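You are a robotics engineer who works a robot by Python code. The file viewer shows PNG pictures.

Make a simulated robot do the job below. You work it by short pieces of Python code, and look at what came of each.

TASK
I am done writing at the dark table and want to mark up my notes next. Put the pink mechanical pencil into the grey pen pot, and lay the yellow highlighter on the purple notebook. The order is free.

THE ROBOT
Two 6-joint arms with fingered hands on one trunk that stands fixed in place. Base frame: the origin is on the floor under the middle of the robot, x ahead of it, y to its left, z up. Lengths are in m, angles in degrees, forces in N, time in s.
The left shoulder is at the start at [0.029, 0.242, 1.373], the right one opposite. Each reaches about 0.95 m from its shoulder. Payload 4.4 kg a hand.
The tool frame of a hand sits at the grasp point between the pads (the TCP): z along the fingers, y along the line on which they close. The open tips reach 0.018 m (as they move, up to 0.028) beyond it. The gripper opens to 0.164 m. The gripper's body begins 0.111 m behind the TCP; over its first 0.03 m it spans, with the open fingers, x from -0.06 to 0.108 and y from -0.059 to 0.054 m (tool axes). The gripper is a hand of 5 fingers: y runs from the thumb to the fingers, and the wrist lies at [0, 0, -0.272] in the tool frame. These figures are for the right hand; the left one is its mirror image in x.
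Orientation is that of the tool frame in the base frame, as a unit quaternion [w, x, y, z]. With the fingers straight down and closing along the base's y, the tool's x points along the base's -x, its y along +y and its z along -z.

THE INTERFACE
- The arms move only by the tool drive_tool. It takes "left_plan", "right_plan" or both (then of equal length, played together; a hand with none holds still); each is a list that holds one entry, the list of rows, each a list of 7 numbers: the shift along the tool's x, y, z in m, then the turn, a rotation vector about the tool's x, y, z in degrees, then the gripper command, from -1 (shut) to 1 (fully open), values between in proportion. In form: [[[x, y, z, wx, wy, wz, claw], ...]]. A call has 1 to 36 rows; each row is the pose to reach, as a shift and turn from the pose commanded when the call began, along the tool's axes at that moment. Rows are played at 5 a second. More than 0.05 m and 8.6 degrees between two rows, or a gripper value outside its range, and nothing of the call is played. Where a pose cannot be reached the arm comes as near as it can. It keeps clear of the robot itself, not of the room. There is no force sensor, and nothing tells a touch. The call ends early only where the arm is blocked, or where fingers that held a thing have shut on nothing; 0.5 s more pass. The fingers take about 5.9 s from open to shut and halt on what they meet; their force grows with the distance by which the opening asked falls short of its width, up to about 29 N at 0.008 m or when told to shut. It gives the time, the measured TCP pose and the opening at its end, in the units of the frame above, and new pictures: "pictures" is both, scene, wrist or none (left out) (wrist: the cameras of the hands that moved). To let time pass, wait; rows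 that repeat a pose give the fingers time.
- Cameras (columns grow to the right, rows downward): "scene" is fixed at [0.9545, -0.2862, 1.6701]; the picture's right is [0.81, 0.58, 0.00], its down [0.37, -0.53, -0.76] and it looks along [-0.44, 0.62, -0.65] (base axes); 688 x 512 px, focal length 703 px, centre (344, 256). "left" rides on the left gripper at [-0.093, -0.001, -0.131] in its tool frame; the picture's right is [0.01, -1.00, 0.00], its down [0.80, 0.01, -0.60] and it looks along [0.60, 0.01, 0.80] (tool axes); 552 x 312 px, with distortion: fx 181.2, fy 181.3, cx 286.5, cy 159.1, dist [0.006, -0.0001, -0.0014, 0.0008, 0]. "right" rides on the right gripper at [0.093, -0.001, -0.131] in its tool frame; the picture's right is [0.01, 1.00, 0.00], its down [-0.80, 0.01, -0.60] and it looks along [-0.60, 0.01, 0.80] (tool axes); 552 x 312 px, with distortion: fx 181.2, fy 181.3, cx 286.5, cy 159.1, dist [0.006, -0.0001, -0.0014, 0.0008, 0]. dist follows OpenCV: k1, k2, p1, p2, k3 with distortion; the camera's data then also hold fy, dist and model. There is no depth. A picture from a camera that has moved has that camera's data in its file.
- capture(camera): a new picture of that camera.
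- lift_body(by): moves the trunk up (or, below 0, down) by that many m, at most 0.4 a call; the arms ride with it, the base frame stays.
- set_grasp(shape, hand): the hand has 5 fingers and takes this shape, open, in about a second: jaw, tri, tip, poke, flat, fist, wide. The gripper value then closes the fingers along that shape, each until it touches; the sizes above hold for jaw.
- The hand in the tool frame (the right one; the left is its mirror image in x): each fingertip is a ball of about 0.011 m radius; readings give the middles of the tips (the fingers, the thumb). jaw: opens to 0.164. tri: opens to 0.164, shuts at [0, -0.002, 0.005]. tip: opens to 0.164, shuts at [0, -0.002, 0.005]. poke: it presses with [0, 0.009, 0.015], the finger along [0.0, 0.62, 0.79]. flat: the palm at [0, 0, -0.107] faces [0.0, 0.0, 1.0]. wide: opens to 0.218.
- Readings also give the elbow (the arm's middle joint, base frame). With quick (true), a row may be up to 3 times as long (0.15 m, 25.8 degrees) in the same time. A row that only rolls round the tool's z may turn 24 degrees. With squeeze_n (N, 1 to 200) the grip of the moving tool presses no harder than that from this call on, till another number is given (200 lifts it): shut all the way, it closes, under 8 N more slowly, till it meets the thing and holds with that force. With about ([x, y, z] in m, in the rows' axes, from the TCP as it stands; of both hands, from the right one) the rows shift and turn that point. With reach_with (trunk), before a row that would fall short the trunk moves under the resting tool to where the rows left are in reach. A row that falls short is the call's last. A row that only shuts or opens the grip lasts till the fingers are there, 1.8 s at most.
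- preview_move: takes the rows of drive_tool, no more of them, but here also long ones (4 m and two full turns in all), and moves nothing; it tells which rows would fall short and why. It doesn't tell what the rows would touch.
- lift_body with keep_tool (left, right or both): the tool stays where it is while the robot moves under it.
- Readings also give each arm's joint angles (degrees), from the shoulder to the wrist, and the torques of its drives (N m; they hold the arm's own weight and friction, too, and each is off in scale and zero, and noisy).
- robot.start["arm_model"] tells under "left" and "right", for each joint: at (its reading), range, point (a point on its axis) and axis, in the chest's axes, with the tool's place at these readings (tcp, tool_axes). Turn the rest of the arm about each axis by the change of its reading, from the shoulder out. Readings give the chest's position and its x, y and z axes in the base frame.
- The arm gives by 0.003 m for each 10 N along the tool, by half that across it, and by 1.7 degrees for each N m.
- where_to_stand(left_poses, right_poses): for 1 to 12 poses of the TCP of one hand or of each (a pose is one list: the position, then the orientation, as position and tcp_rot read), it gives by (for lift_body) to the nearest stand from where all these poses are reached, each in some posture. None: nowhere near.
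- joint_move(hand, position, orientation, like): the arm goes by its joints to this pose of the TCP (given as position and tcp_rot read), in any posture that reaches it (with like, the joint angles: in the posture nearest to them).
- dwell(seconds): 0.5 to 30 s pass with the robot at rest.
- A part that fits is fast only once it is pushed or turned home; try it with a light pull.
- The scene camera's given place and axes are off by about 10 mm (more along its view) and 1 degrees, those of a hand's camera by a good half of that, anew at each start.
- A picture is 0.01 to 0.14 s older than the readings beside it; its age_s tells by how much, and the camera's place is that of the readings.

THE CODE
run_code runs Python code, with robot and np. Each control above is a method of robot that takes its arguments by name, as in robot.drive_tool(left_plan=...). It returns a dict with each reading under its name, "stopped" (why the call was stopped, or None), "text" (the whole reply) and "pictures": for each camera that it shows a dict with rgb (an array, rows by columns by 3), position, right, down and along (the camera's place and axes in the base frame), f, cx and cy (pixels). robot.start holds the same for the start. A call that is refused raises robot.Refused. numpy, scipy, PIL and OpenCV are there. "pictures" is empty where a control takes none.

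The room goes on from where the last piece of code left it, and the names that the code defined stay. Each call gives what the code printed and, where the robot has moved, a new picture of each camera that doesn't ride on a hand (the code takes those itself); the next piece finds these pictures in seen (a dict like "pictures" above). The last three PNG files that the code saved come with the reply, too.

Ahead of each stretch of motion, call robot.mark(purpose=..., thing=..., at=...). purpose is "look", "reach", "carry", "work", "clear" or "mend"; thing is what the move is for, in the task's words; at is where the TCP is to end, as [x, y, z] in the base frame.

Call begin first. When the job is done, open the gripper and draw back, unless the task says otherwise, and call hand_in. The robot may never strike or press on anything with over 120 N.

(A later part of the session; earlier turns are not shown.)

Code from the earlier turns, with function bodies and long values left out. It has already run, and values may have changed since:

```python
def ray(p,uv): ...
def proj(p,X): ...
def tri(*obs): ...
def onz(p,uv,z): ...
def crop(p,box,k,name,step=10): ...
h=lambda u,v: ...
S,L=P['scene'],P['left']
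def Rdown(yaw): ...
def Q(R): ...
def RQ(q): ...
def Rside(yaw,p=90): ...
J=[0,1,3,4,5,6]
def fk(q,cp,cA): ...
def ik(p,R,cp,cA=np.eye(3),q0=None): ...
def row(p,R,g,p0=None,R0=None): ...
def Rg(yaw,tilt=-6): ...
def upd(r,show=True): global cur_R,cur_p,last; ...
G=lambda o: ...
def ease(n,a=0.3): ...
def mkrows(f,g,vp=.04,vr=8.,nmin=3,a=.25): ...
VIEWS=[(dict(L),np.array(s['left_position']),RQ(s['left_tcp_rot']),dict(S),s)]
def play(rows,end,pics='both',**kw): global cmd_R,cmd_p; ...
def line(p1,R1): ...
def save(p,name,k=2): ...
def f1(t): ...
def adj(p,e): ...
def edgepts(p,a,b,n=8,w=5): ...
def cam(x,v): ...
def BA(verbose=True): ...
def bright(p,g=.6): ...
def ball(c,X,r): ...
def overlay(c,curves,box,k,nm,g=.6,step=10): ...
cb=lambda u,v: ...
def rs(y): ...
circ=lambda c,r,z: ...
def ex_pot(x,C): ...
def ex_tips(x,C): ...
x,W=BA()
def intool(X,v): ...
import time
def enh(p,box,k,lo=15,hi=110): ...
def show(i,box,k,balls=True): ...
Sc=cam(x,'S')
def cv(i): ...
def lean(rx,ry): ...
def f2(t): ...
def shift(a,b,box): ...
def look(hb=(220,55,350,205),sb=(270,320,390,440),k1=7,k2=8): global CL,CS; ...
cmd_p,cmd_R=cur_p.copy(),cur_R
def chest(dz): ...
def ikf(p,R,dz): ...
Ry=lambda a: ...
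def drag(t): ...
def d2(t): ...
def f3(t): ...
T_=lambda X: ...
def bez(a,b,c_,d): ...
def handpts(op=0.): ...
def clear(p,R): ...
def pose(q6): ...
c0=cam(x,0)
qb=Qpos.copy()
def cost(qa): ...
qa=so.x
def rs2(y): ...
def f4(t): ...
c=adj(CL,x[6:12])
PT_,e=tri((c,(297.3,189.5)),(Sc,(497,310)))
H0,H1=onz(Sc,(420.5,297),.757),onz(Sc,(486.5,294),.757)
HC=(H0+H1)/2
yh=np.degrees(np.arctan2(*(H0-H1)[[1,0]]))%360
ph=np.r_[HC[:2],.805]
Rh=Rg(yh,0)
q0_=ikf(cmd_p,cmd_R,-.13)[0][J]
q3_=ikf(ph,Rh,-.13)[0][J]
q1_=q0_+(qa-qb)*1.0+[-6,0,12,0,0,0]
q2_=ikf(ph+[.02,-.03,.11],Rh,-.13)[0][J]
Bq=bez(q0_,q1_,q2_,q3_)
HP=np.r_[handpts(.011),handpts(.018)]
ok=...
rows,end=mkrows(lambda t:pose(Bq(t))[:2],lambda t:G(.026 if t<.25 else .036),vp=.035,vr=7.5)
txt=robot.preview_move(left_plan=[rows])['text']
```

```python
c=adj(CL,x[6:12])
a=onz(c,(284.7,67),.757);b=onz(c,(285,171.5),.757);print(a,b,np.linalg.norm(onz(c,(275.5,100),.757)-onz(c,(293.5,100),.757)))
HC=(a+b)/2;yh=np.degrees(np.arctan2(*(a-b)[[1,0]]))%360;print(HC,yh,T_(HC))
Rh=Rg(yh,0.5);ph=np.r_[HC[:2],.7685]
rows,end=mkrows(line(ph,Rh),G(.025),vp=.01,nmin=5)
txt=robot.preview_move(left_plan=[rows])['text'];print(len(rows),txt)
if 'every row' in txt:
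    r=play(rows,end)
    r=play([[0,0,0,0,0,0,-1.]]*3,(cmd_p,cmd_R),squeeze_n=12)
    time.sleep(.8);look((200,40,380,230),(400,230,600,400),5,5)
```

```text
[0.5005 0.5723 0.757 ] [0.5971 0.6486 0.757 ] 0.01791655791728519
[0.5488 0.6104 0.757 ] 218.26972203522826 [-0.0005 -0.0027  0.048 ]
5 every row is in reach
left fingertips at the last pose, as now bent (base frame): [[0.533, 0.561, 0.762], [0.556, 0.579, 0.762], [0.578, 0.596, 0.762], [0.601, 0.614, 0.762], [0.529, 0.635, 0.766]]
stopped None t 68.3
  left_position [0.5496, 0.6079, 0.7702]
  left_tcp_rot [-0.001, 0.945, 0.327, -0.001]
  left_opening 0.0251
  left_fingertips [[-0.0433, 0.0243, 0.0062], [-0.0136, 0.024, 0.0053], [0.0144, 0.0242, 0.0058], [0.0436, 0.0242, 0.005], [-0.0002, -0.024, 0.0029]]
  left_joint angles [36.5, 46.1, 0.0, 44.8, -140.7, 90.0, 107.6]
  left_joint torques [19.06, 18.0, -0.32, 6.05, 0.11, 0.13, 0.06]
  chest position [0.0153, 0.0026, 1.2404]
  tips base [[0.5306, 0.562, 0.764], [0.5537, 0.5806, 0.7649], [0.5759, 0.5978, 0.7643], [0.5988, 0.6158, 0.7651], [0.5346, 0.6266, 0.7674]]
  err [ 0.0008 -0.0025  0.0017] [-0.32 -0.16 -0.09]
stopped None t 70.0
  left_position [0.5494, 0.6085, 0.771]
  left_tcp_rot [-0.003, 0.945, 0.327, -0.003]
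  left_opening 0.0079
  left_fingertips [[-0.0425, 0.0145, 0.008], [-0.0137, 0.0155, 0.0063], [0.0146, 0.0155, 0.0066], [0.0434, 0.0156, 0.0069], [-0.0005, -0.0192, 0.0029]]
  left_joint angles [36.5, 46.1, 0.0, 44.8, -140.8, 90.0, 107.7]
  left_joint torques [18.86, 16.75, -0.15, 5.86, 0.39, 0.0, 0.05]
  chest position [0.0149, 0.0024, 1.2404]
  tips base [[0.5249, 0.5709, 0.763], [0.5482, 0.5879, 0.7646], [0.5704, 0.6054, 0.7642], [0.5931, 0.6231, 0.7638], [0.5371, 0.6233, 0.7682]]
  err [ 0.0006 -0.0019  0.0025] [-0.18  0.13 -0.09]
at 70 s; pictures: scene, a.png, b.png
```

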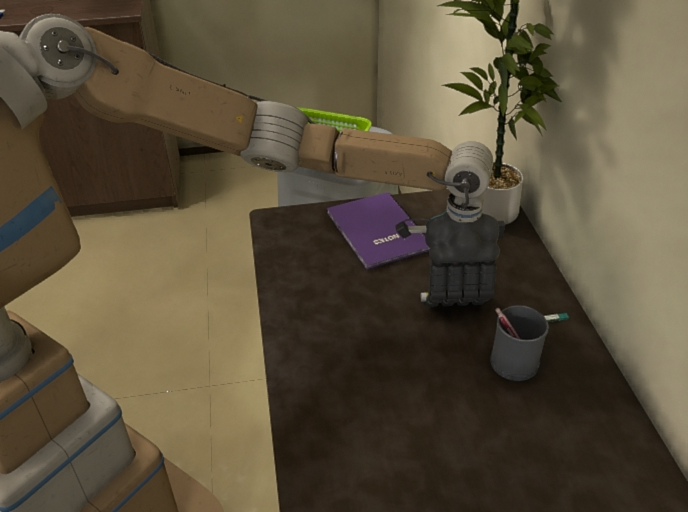

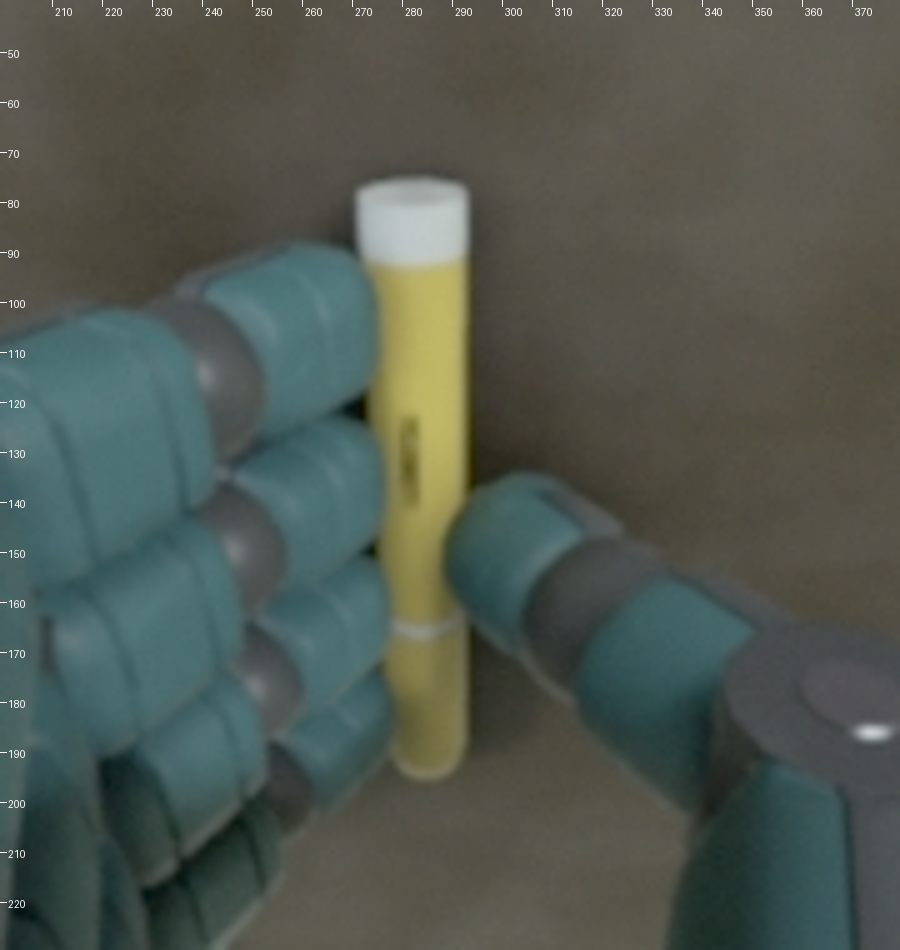

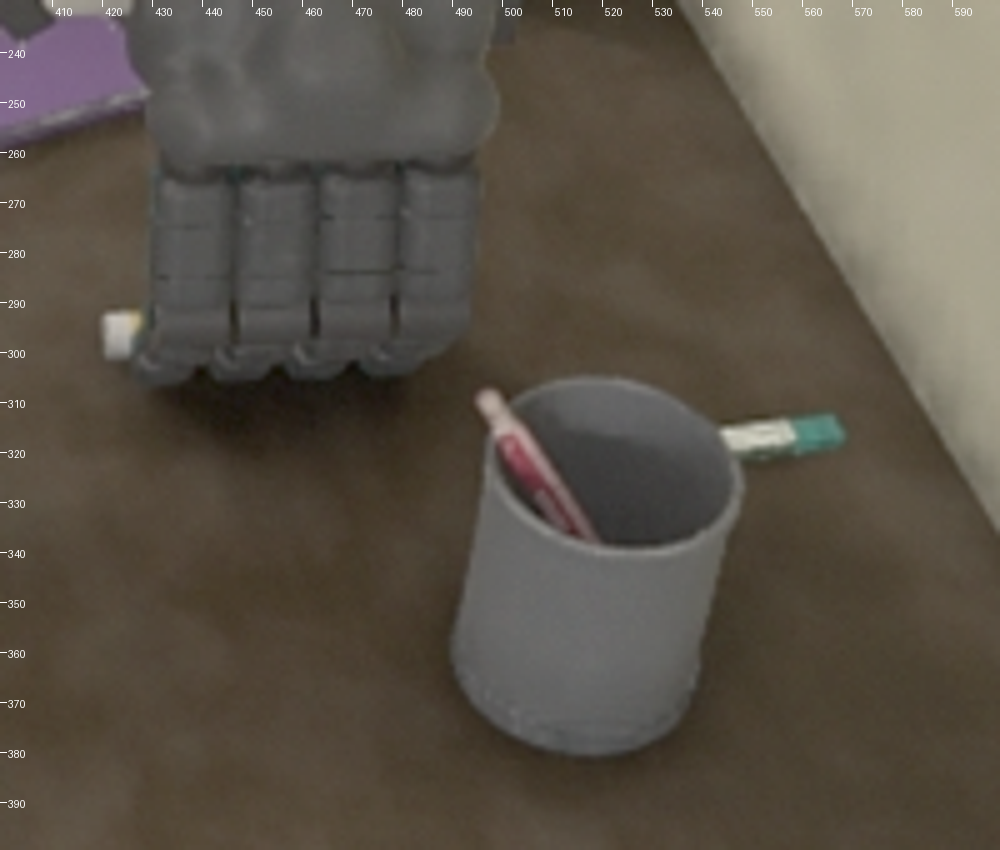

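```python
i17=[i for i,v in enumerate(VIEWS) if abs(v[4]['time_s']-37.8)<.2][0];i21=[i for i,v in enumerate(VIEWS) if abs(v[4]['time_s']-50.2)<.2][0]
for i,tq,bq in((i17,(1036,379),(1020,366)),(i21,(979,315),(967,302))):
    X,e=tri((cv(i),h(*tq)),(Sc,h(863,490)),(c0,(201.3,60.3)));o,d=ray(cv(i),h(*bq));o2,d2_=ray(cv(i),h(*tq));rr=np.linalg.norm(X[:2]-o[:2])
    print(X,np.round(e,4),'thick',rr*(d2_[2]/np.linalg.norm(d2_[:2])-d[2]/np.linalg.norm(d[:2])))
NB=np.mean([W['nb%d'%i] for i in(1,2,3,4)],0);la=W['nb3']+W['nb4']-W['nb1']-W['nb2'];yn=np.degrees(np.arctan2(la[1],la[0]));print(NB,yn)
pa=cmd_p.copy();pb=np.r_[NB[:2],.789]
Bxy=bez(pa,pa+[-.08,-.005,0],pb+[.06,-.06,0],pb)
sm=lambda t:(lambda a:a*a*(3-2*a))(float(np.clip(t,0,1)))
def f5(t):
    k=np.interp(t,np.linspace(.08,.97,51),np.r_[0,ease(50,.25)]);p=Bxy(k);p[2]=pa[2]+(.798-pa[2])*sm(t/.33)+(pb[2]-.798)*sm((t-.7)/.3)
    return p,Rg(yh+(yn-yh)*k,.5)
n=16;rows=[row(*f5((i+1)/n),-1,cmd_p,cmd_R) for i in range(n)];end=f5(1)
print(min(np.linalg.norm(f5(t)[0][:2]-l) for t in np.linspace(0,1,30) for l in([.452,.75],[.399,.78])))
txt=robot.preview_move(left_plan=[rows])['text'];print(len(rows),txt)
robot.mark(purpose='carry',thing='yellow highlighter',at=[float(NB[0]),float(NB[1]),.783])
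if 'every row' in txt:
    r=play(rows,end);crop(bright(VIEWS[-1][0]),(150,0,420,260),4,'a.png');crop(bright(VIEWS[-1][3]),(310,140,460,290),6,'b.png')
```

```text
[0.3362 0.7791 0.6852] [0.1577 0.0646 0.1015] thick 0.013061114723004428
[0.3353 0.7971 0.6701] [0.1507 0.0571 0.1041] thick 0.015344224063446418
[0.3195 0.6992 0.762 ] 148.66152001478437
0.1133418499546625
16 every row is in reach
left fingertips at the last pose, as now bent (base frame): [[0.275, 0.709, 0.781], [0.3, 0.693, 0.781], [0.324, 0.679, 0.781], [0.349, 0.664, 0.781], [0.33, 0.715, 0.785]]
stopped None t 73.5
  left_position [0.3185, 0.6993, 0.7885]
  left_tcp_rot [-0.004, 0.963, -0.27, 0.002]
  left_opening 0.0078
  left_fingertips [[-0.0425, 0.0145, 0.008], [-0.0137, 0.0155, 0.0063], [0.0146, 0.0155, 0.0066], [0.0434, 0.0156, 0.0069], [-0.0005, -0.0192, 0.0029]]
  left_joint angles [-11.0, 75.6, 0.0, 78.9, -102.0, 75.0, 44.3]
  left_joint torques [6.94, 22.52, -0.48, 1.23, -0.05, 0.12, 0.07]
  chest position [0.0128, 0.0043, 1.241]
  tips base [[0.2747, 0.7091, 0.7803], [0.2988, 0.6932, 0.782], [0.323, 0.6785, 0.7818], [0.3475, 0.6635, 0.7815], [0.3281, 0.716, 0.7858]]
  err [-0.001   0.0001 -0.0005] [-0.05 -0.08  0.01]
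at 74 s; pictures: scene, a.png, b.png
```

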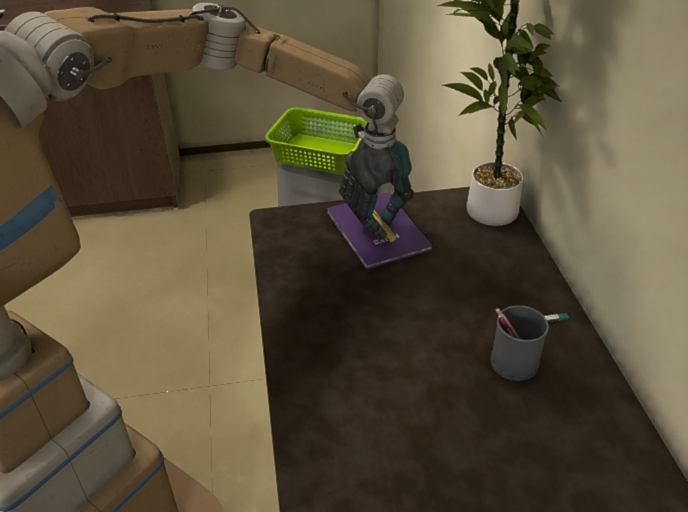

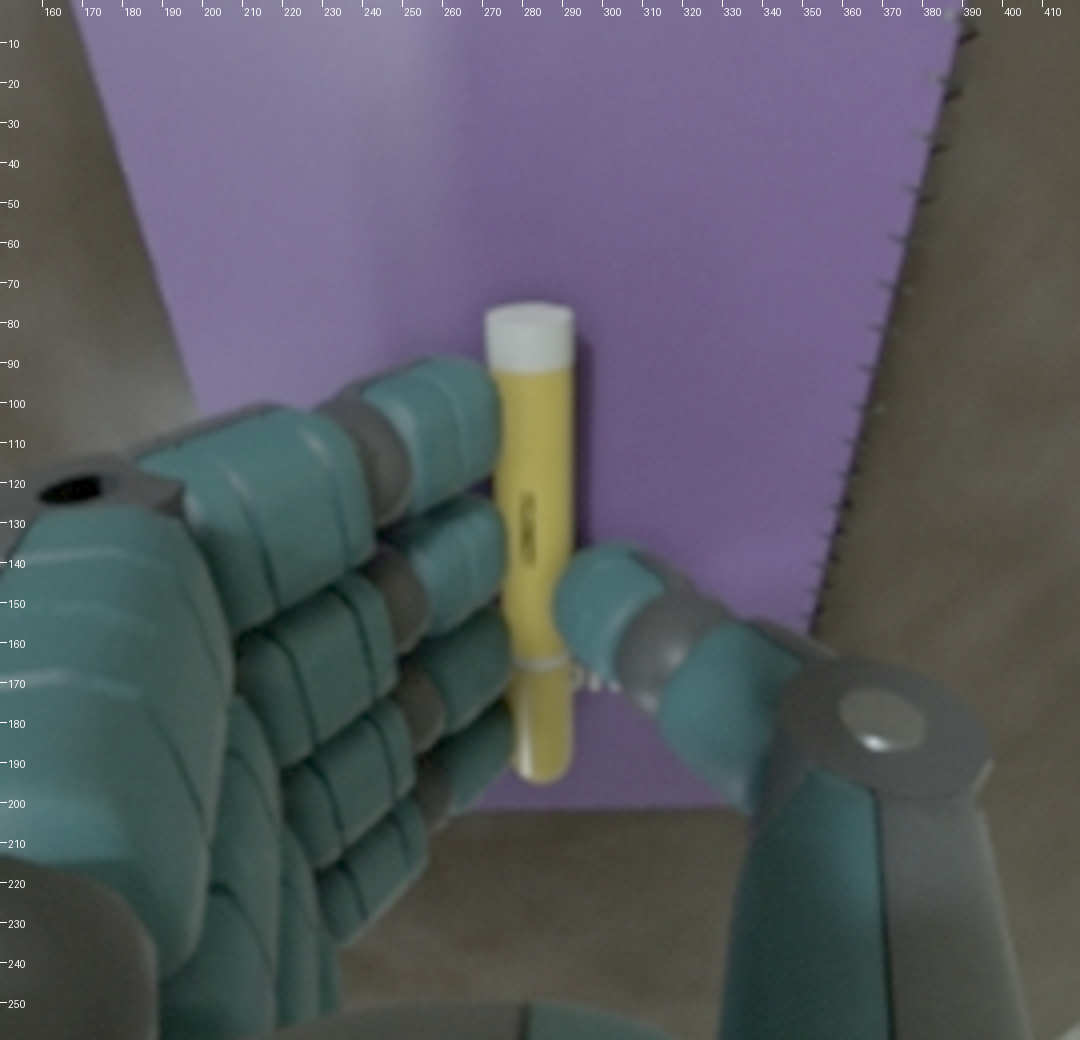

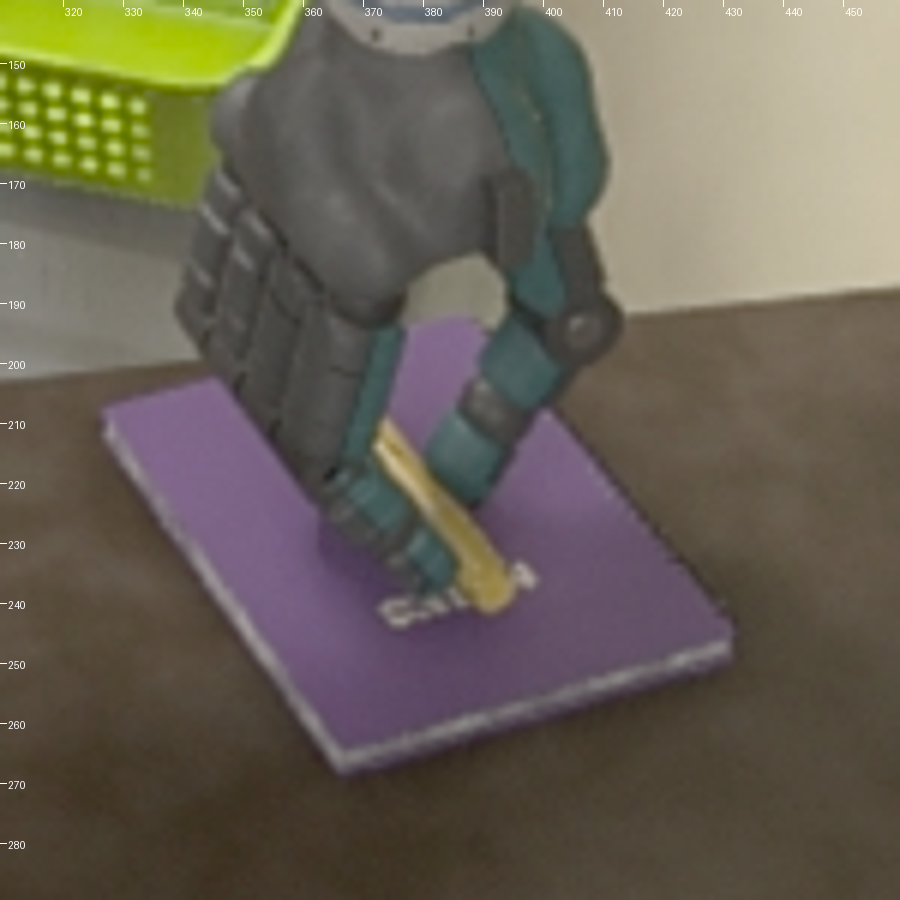

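```python
Ln=VIEWS[-1][0];c=cv(len(VIEWS)-1);sa=np.array([np.sin(np.radians(yn)),-np.cos(np.radians(yn)),0])
le=edgepts(Ln,(171,10),(196,90),5);re=edgepts(Ln,(387,10),(354,145),5)
sl=edgepts(S,(331,213),(363,261),5,3);sr=edgepts(S,(392,197),(428,241),5,3)
for z in(.757,.76,.763,.766):
    f_=lambda cc,pp:np.mean([onz(cc,q,z)@sa for q in pp])
    print(z,round(f_(c,re)-f_(c,le),4),round(f_(Sc,sr)-f_(Sc,sl),4))
for i,tq,bq in((i17,(1036,379),(1020,366)),(i21,(979,315),(967,302))):
    o,d=ray(cv(i),h(*bq));o2,d2_=ray(cv(i),h(*tq));rr=np.linalg.norm(W['nb3'][:2]-o[:2])
    print('top',o[2]+rr*d2_[2]/np.linalg.norm(d2_[:2]),'bottom',o[2]+rr*d[2]/np.linalg.norm(d[:2]))
rows,end=mkrows(line(cmd_p+[0,0,-.006],cmd_R),-1,nmin=3)
r=play(rows,end)
print('hl px',shift(VIEWS[-2][3],VIEWS[-1][3],(360,205,392,232)),'wrist',shift(VIEWS[-2][3],VIEWS[-1][3],(350,148,400,185)),proj(Sc,[.32,.7,.78])-proj(Sc,[.32,.7,.786]),proj(Sc,[.32,.7,.92])-proj(Sc,[.32,.7,.926]))
crop(bright(VIEWS[-1][0]),(150,0,420,260),4,'a.png');crop(bright(VIEWS[-1][3]),(310,140,460,290),6,'b.png')
```

```text
0.757 0.1514 0.1532
0.76 0.1486 0.1527
0.763 0.1459 0.1522
0.766 0.1431 0.1517
top 0.7621842873788787 bottom 0.7526245139375074
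top 0.7626338310299997 bottom 0.7518889877272829
stopped None t 74.7
  left_position [0.3186, 0.6996, 0.7838]
  left_tcp_rot [-0.004, 0.963, -0.269, 0.002]
  left_opening 0.0079
  left_fingertips [[-0.0425, 0.0145, 0.008], [-0.0137, 0.0155, 0.0063], [0.0146, 0.0155, 0.0066], [0.0434, 0.0156, 0.0069], [-0.0005, -0.0192, 0.0029]]
  left_joint angles [-10.5, 74.6, 0.0, 78.3, -103.0, 75.2, 44.0]
  left_joint torques [5.93, 21.95, -0.59, 1.28, 0.09, 0.08, 0.05]
  chest position [0.0126, 0.004, 1.241]
  tips base [[0.2748, 0.7093, 0.7756], [0.2989, 0.6935, 0.7773], [0.3231, 0.6788, 0.7771], [0.3477, 0.6638, 0.7768], [0.3281, 0.7163, 0.7811]]
  err [-0.0009  0.0004  0.0008] [-0.05 -0.08  0.12]
hl px [0.1266 2.095 ] wrist [-0.2446  1.9345] [-0.0578  2.2878] [-0.0657  2.5995]
at 75 s; pictures: scene, a.png, b.png
```

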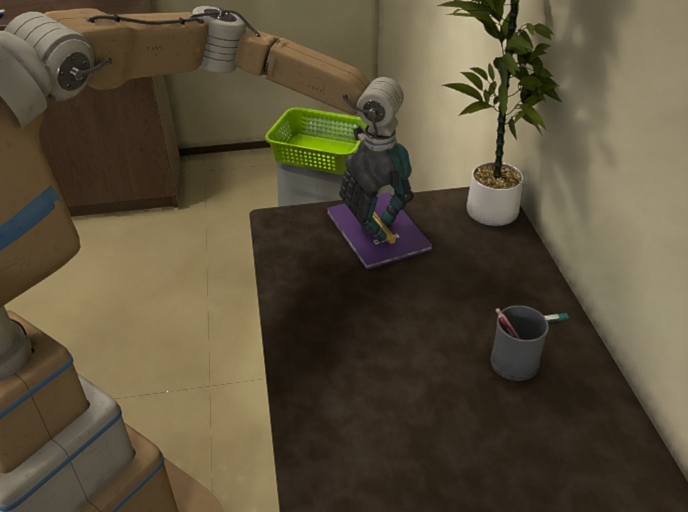

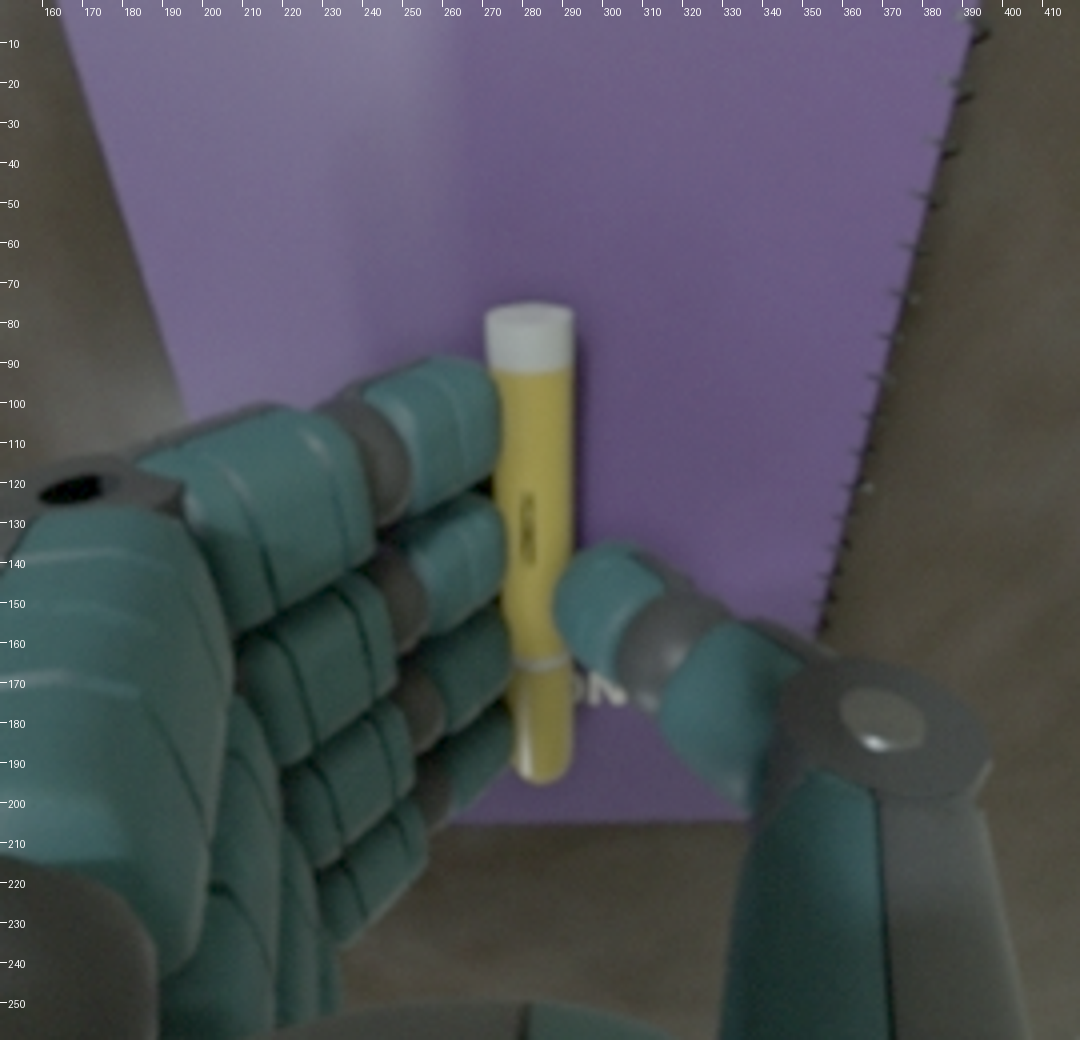

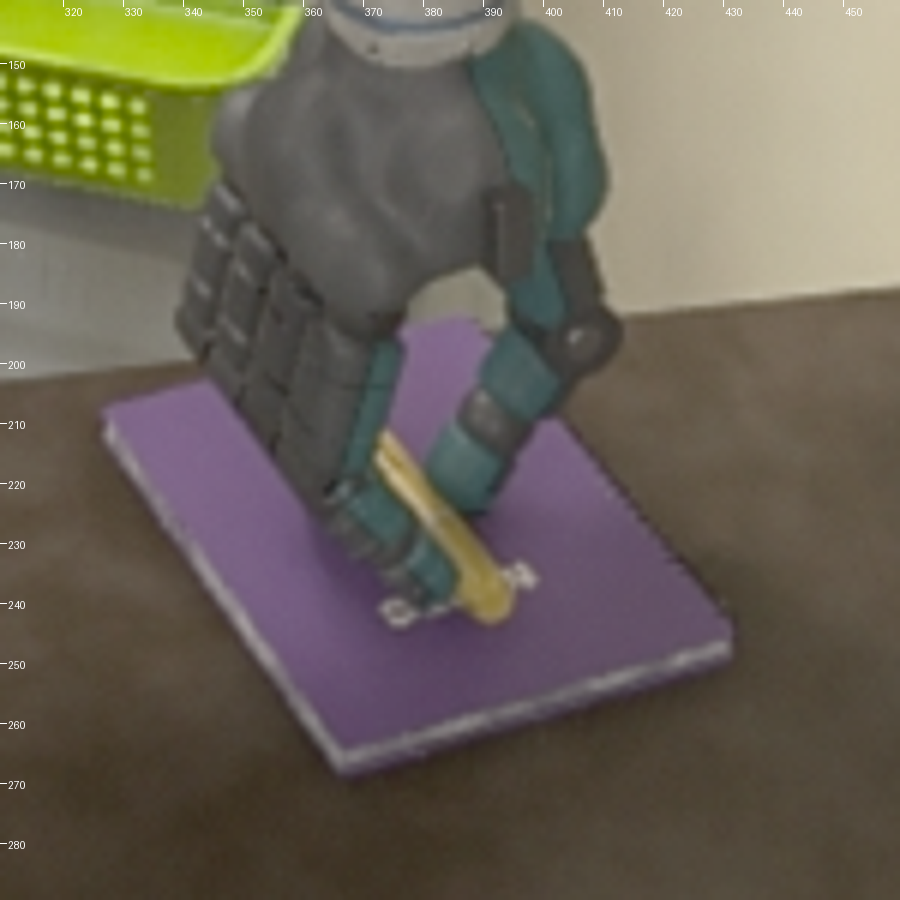

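```python
rows,end=mkrows(line(cmd_p+[0,0,-.004],cmd_R),-1,nmin=3)
r=play(rows,end)
print('hl px',shift(VIEWS[-2][3],VIEWS[-1][3],(360,205,392,232)),'wrist',shift(VIEWS[-2][3],VIEWS[-1][3],(350,148,400,185)))
for i in(-3,-2,-1):
    Ln=VIEWS[i][0];le=edgepts(Ln,(168,10),(194,90),5,7);re=edgepts(Ln,(390,10),(356,145),9,7)
    print(i,np.mean([onz(c,q,.76)@sa for q in re])-np.mean([onz(c,q,.76)@sa for q in le]))
crop(bright(VIEWS[-1][0]),(150,0,420,260),4,'a.png');crop(bright(VIEWS[-1][3]),(310,140,460,290),6,'b.png')
```

```text
stopped None t 75.4
  left_position [0.3186, 0.6995, 0.7836]
  left_tcp_rot [-0.005, 0.963, -0.27, 0.002]
  left_opening 0.0079
  left_fingertips [[-0.0425, 0.0145, 0.008], [-0.0137, 0.0155, 0.0063], [0.0146, 0.0155, 0.0066], [0.0434, 0.0156, 0.0069], [-0.0005, -0.0192, 0.0029]]
  left_joint angles [-10.3, 74.4, 0.0, 78.0, -103.3, 75.3, 43.8]
  left_joint torques [4.87, 17.9, -0.54, 0.63, 0.06, -0.19, 0.0]
  chest position [0.0118, 0.0019, 1.2413]
  tips base [[0.2748, 0.7093, 0.7754], [0.2989, 0.6934, 0.7771], [0.3231, 0.6787, 0.7769], [0.3476, 0.6637, 0.7766], [0.3282, 0.7162, 0.7809]]
  err [-0.0009  0.0003  0.0046] [ 0.06 -0.12  0.01]
hl px [-0.1224  0.006 ] wrist [-0.1931  0.1439]
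-3 0.14862083919078328
-2 0.15338059777544422
-1 0.15354991453874145
at 75 s; pictures: scene, a.png, b.png
```

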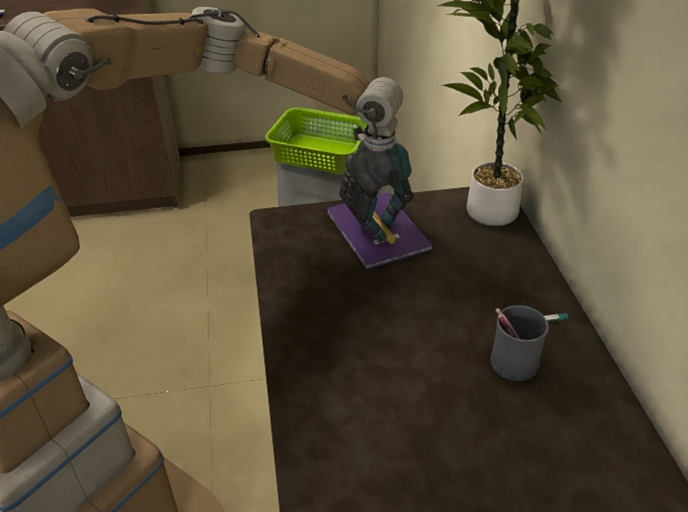

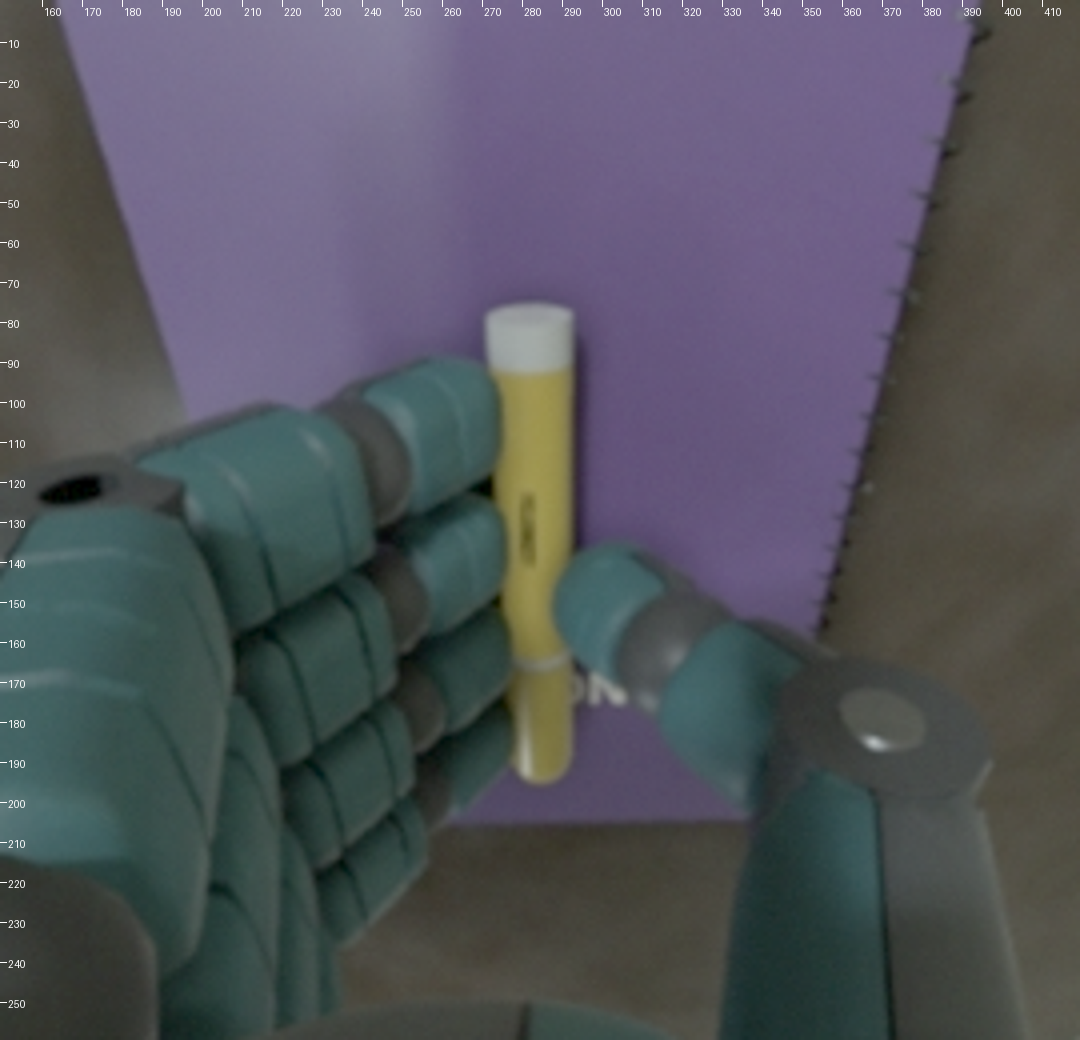

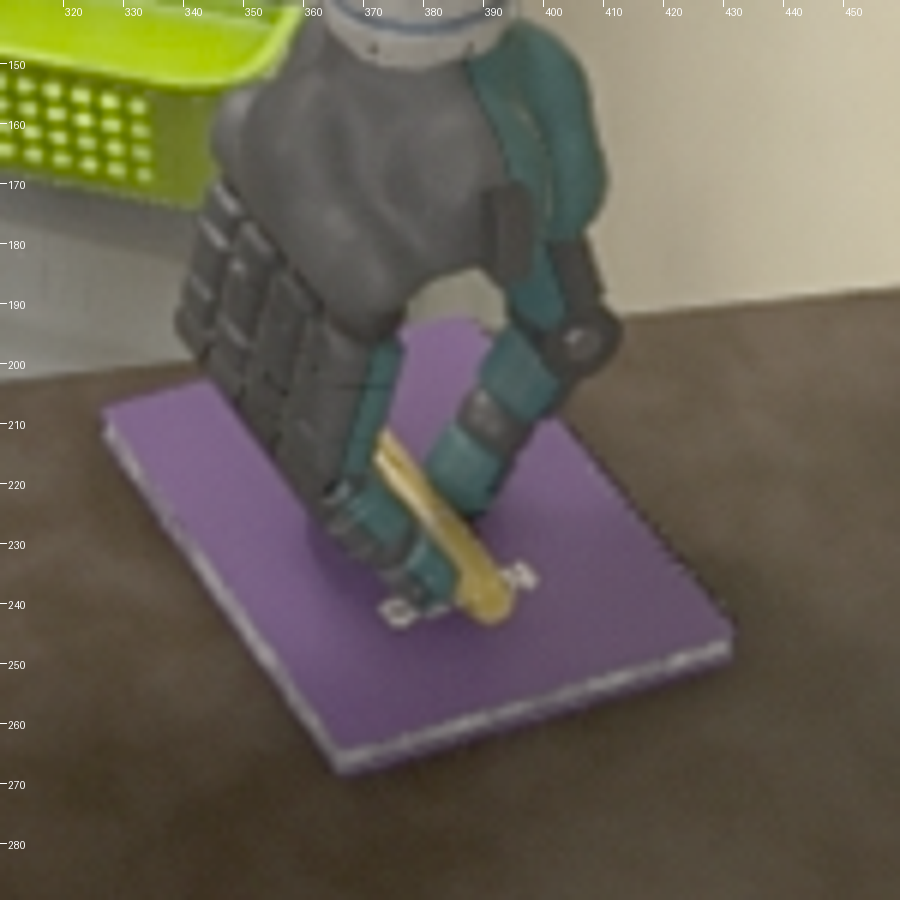

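```python
robot.mark(purpose='clear',thing='yellow highlighter',at=[0.33,0.58,0.92])
end=(cmd_p+[0,0,.004],cmd_R);rw=row(end[0],end[1],-1,cmd_p,cmd_R)
r=play([rw,rw[:6]+[G(.012)],rw[:6]+[G(.02)],rw[:6]+[G(.03)],rw[:6]+[G(.03)]],end)
time.sleep(1.5);look((150,0,420,260),(310,140,460,290),4,6);crop(bright(VIEWS[-1][0]),(150,0,420,260),4,'c.png')
```

```text
stopped None t 78.2
  left_position [0.3191, 0.6991, 0.7836]
  left_tcp_rot [-0.004, 0.963, -0.269, 0.002]
  left_opening 0.0283
  left_fingertips [[-0.0431, 0.026, 0.0069], [-0.0143, 0.0262, 0.0066], [0.0141, 0.0263, 0.007], [0.0428, 0.0265, 0.0073], [0.0001, -0.0289, 0.0035]]
  left_joint angles [-10.4, 74.5, 0.0, 78.2, -103.1, 75.3, 44.0]
  left_joint torques [6.83, 21.55, -0.5, 0.75, -0.07, 0.09, 0.0]
  chest position [0.0126, 0.003, 1.2411]
  tips base [[0.2688, 0.6992, 0.7764], [0.2933, 0.6841, 0.7767], [0.3176, 0.6693, 0.7764], [0.342, 0.6543, 0.7761], [0.3342, 0.7238, 0.7804]]
  err [-0.0004 -0.0001  0.0006] [-0.05 -0.08  0.12]
at 78 s; pictures: scene, a.png, b.png, c.png
```

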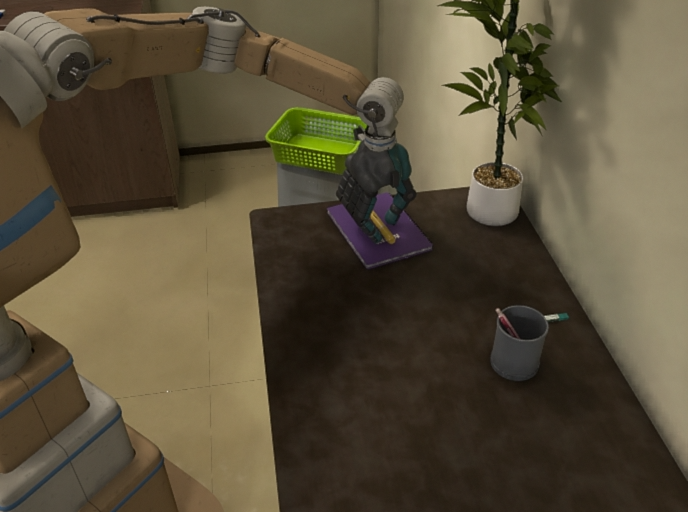

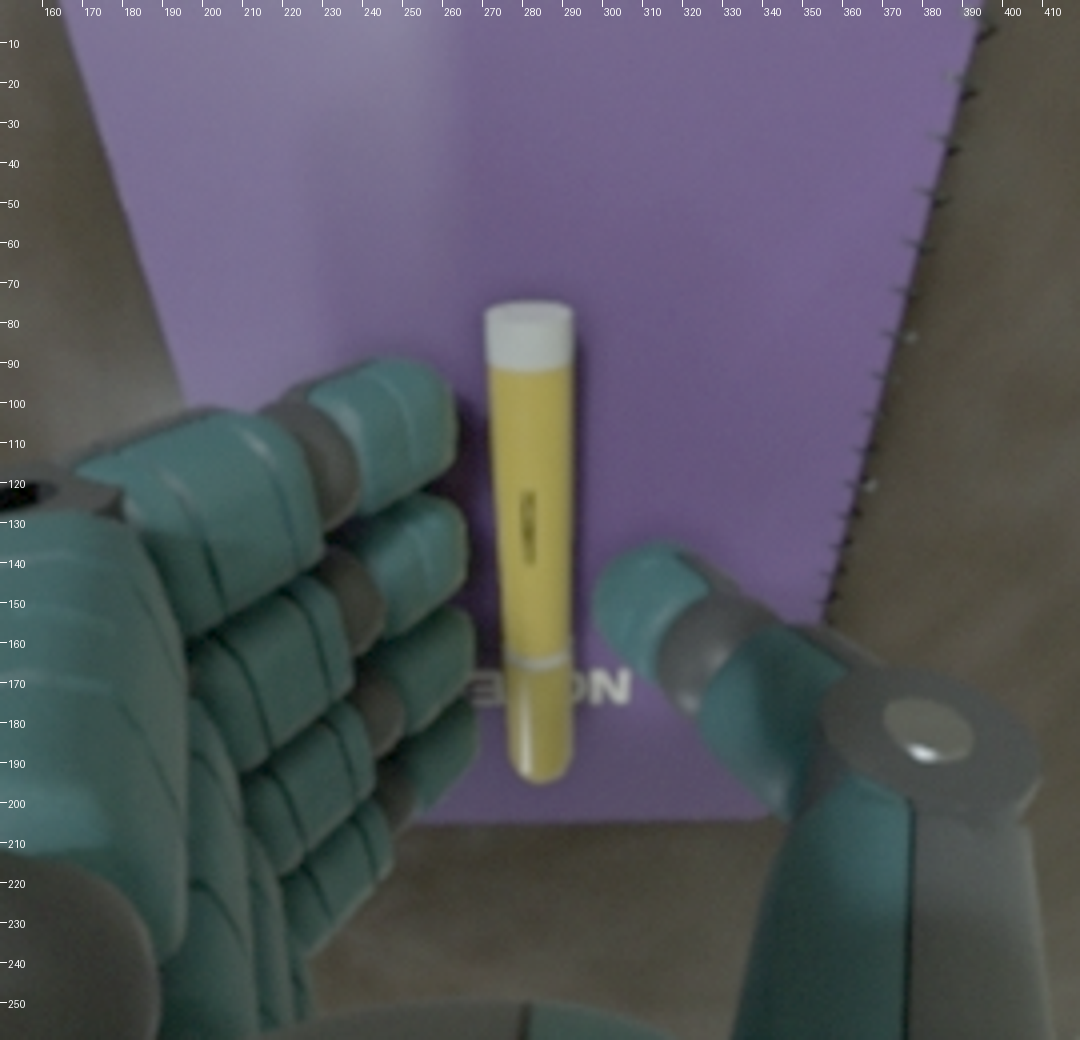

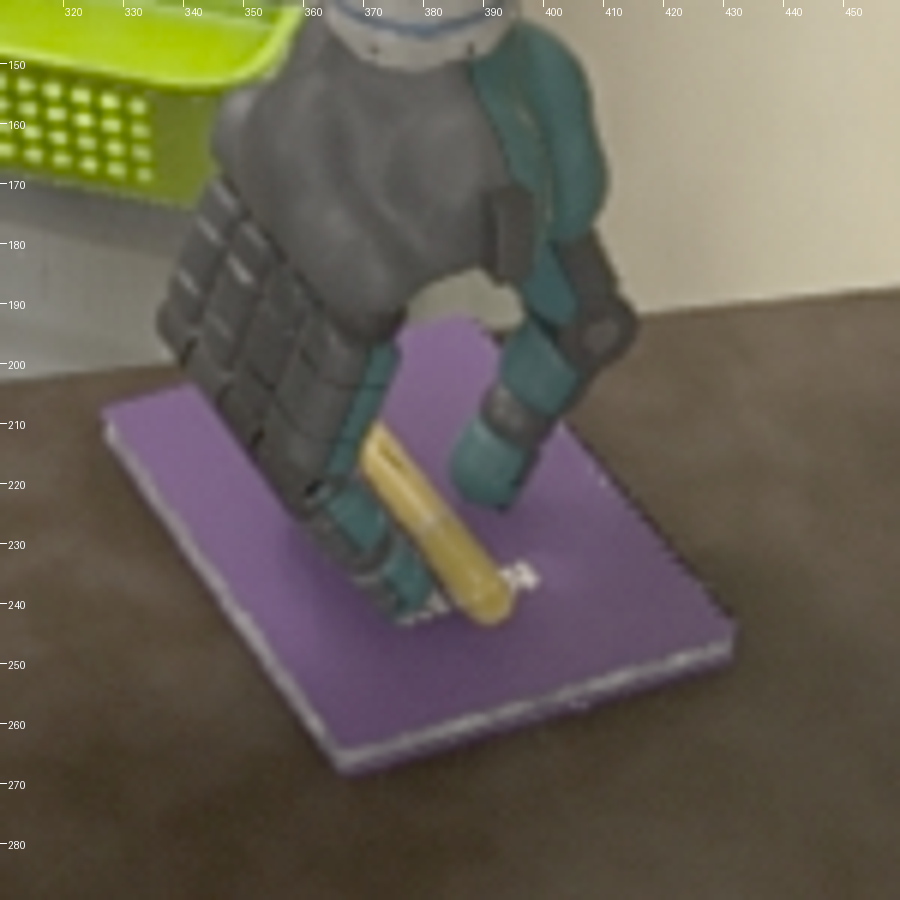

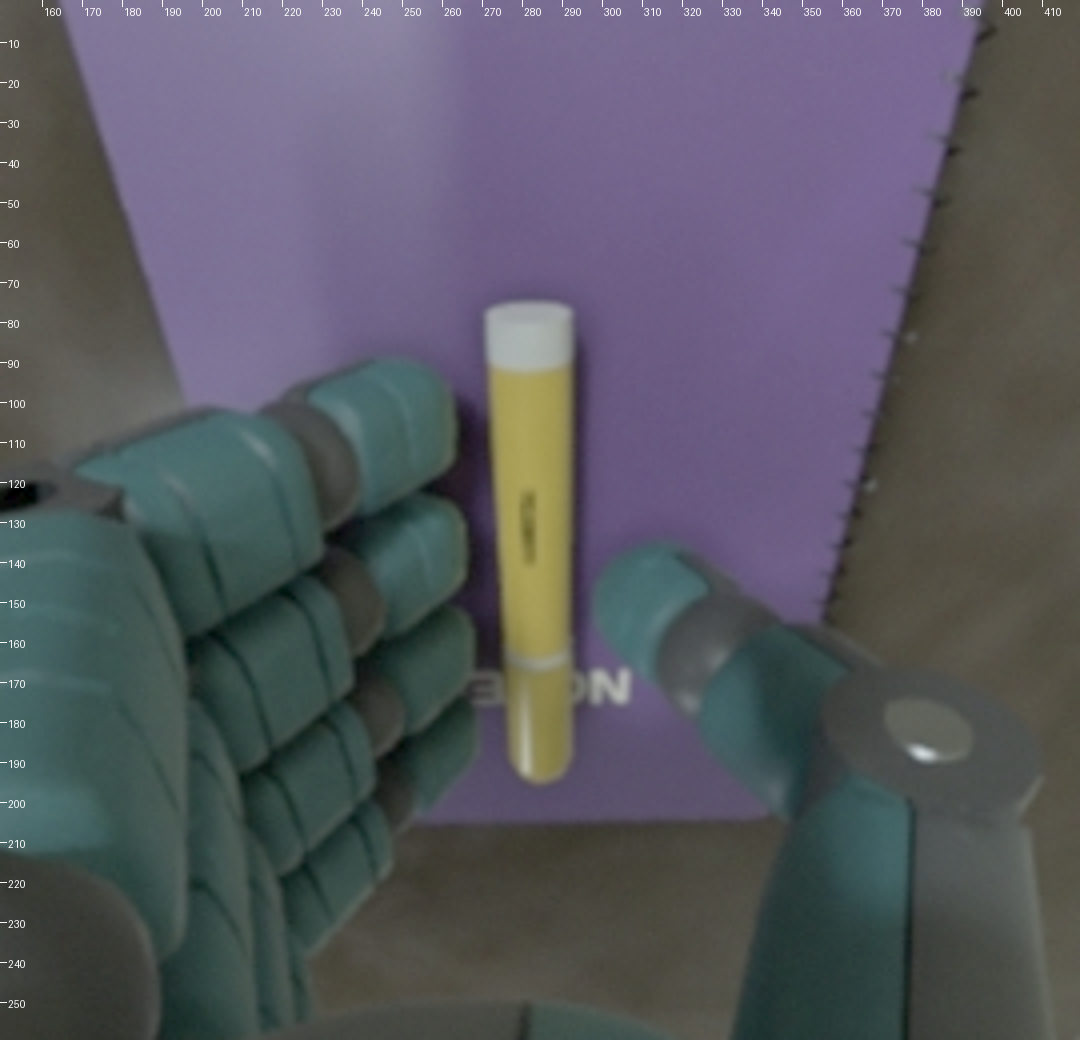

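```python
pa=cmd_p.copy();Ra=cmd_R
for pb in(np.array([.33,.58,.92]),np.array([.35,.58,.90]),np.array([.34,.61,.89])):
    B=bez(pa,pa+[0,0,.08],pb+[0,.05,-.02],pb)
    rows,end=mkrows(lambda t:(B(t),Ra),lambda t:G(.03) if t<.04 else 1.,vp=.022)
    txt=robot.preview_move(left_plan=[rows])['text'];print(len(rows),txt,ikf(pb,Ra,-.13)[0].round(0))
    if 'every row' in txt:
        robot.mark(purpose='clear',thing='yellow highlighter',at=pb.tolist())
        r=play(rows,end);break
time.sleep(2.5)
CS=robot.capture(camera='scene')['pictures']['scene'];CL=robot.capture(camera='left')['pictures']['left']
crop(bright(CS,.75),(300,150,600,400),4,'a.png',20);save(bright(CL),'b.png')
for n,bx in(('pot',(485,342,550,385)),('plant',(462,120,530,230)),('notebook',(355,250,420,272)),('green',(550,308,575,326))):print(n,shift(S,CS,bx))
```

```text
13 left hand would fall short: row 9, 10, 11, 12, 13 (row 9: the arm can't take that pose from this posture; short by 0.008 m and 0.0 degrees; the last pose is in reach with the trunk moved by 0.05 m; with reach_with the robot looks for a place from which the rows are in reach)
left fingertips at the last pose, as now bent (base frame): [[0.28, 0.58, 0.912], [0.304, 0.565, 0.912], [0.328, 0.55, 0.912], [0.353, 0.535, 0.912], [0.345, 0.604, 0.916]] [-27. 111.   0. 103. -74.  60.  64.]
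12 every row is in reach
left fingertips at the last pose, as now bent (base frame): [[0.3, 0.58, 0.892], [0.325, 0.565, 0.892], [0.348, 0.55, 0.892], [0.373, 0.535, 0.892], [0.365, 0.604, 0.897]] [-16.  96.   0. 103. -88.  72.  67.]
stopped None t 81.7
  left_position [0.35, 0.5798, 0.8984]
  left_tcp_rot [-0.005, 0.963, -0.269, 0.001]
  left_opening 0.164
  left_fingertips [[-0.0432, 0.0937, 0.0071], [-0.0145, 0.0928, 0.0073], [0.0136, 0.0924, 0.0067], [0.0429, 0.0924, 0.0077], [0.0009, -0.0964, 0.004]]
  left_joint angles [-16.6, 96.5, 0.0, 104.1, -88.0, 71.3, 68.6]
  left_joint torques [7.34, 18.8, -0.43, -0.84, 0.19, 0.0, 0.07]
  chest position [0.013, 0.0028, 1.2411]
  tips base [[0.2645, 0.5221, 0.8904], [0.2895, 0.508, 0.8902], [0.3138, 0.4938, 0.8908], [0.3388, 0.4786, 0.8897], [0.4007, 0.6618, 0.8954]]
  err [ 0.     -0.0002 -0.0016] [ 0.09 -0.01  0.12]
pot [0.669  0.0901]
plant [ 0.0251 -0.0754]
notebook [0.2256 0.4377]
green [-0.0273  0.0226]
at 82 s; pictures: scene, a.png, b.png
```

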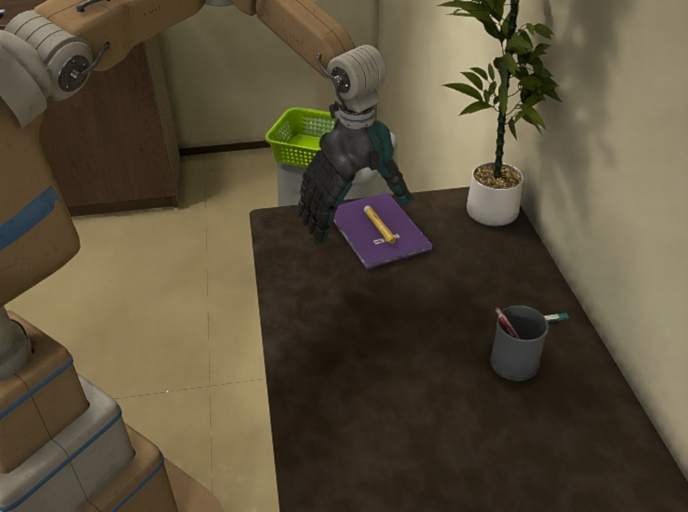

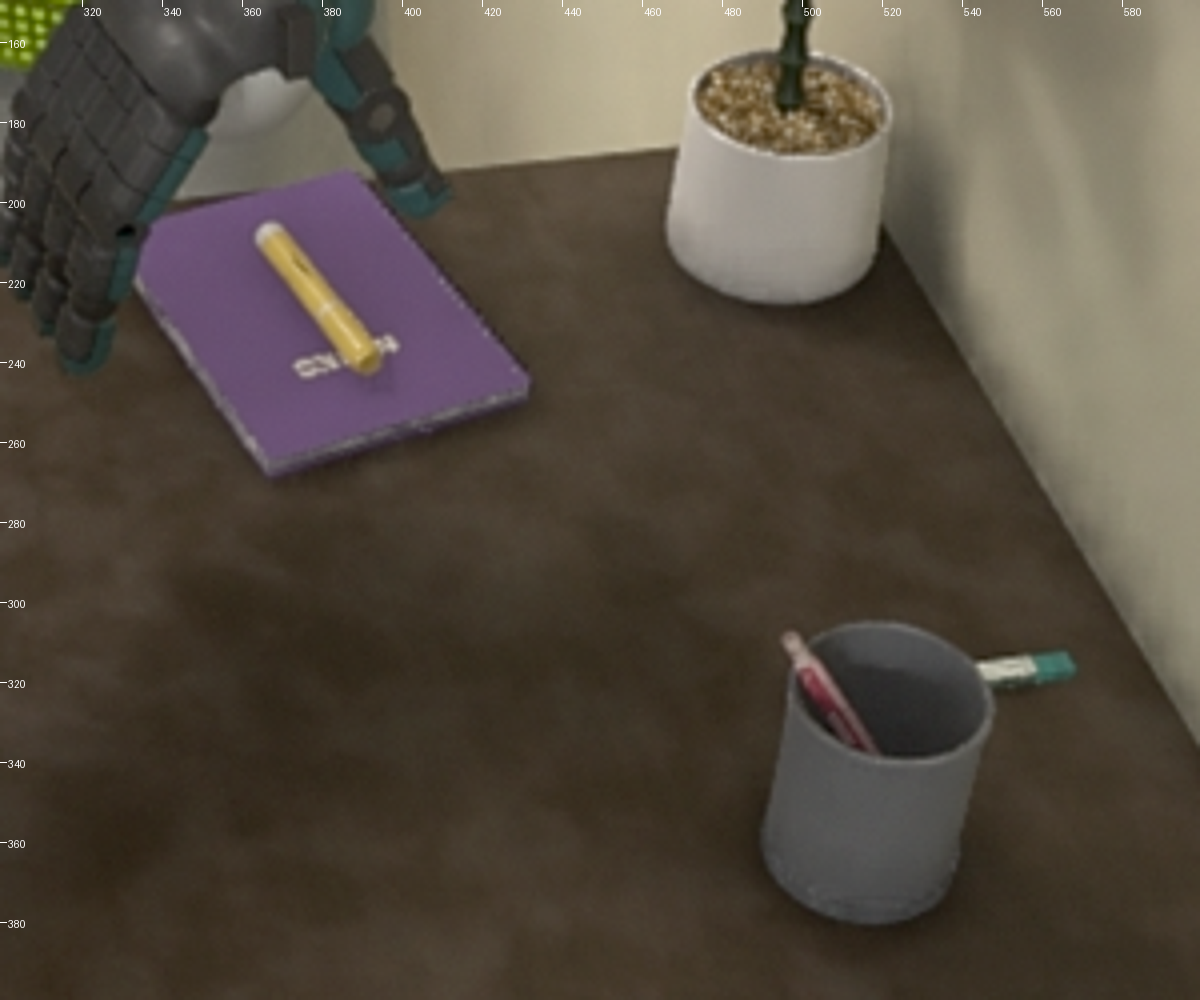

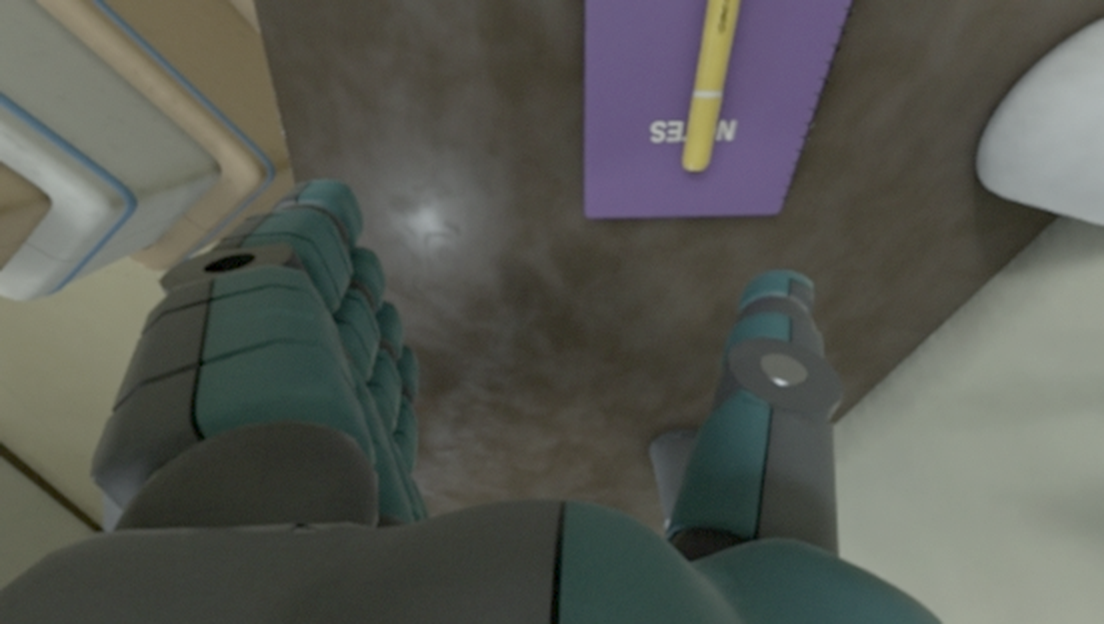

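Request:
hand_in()

```text
Handed in.
```

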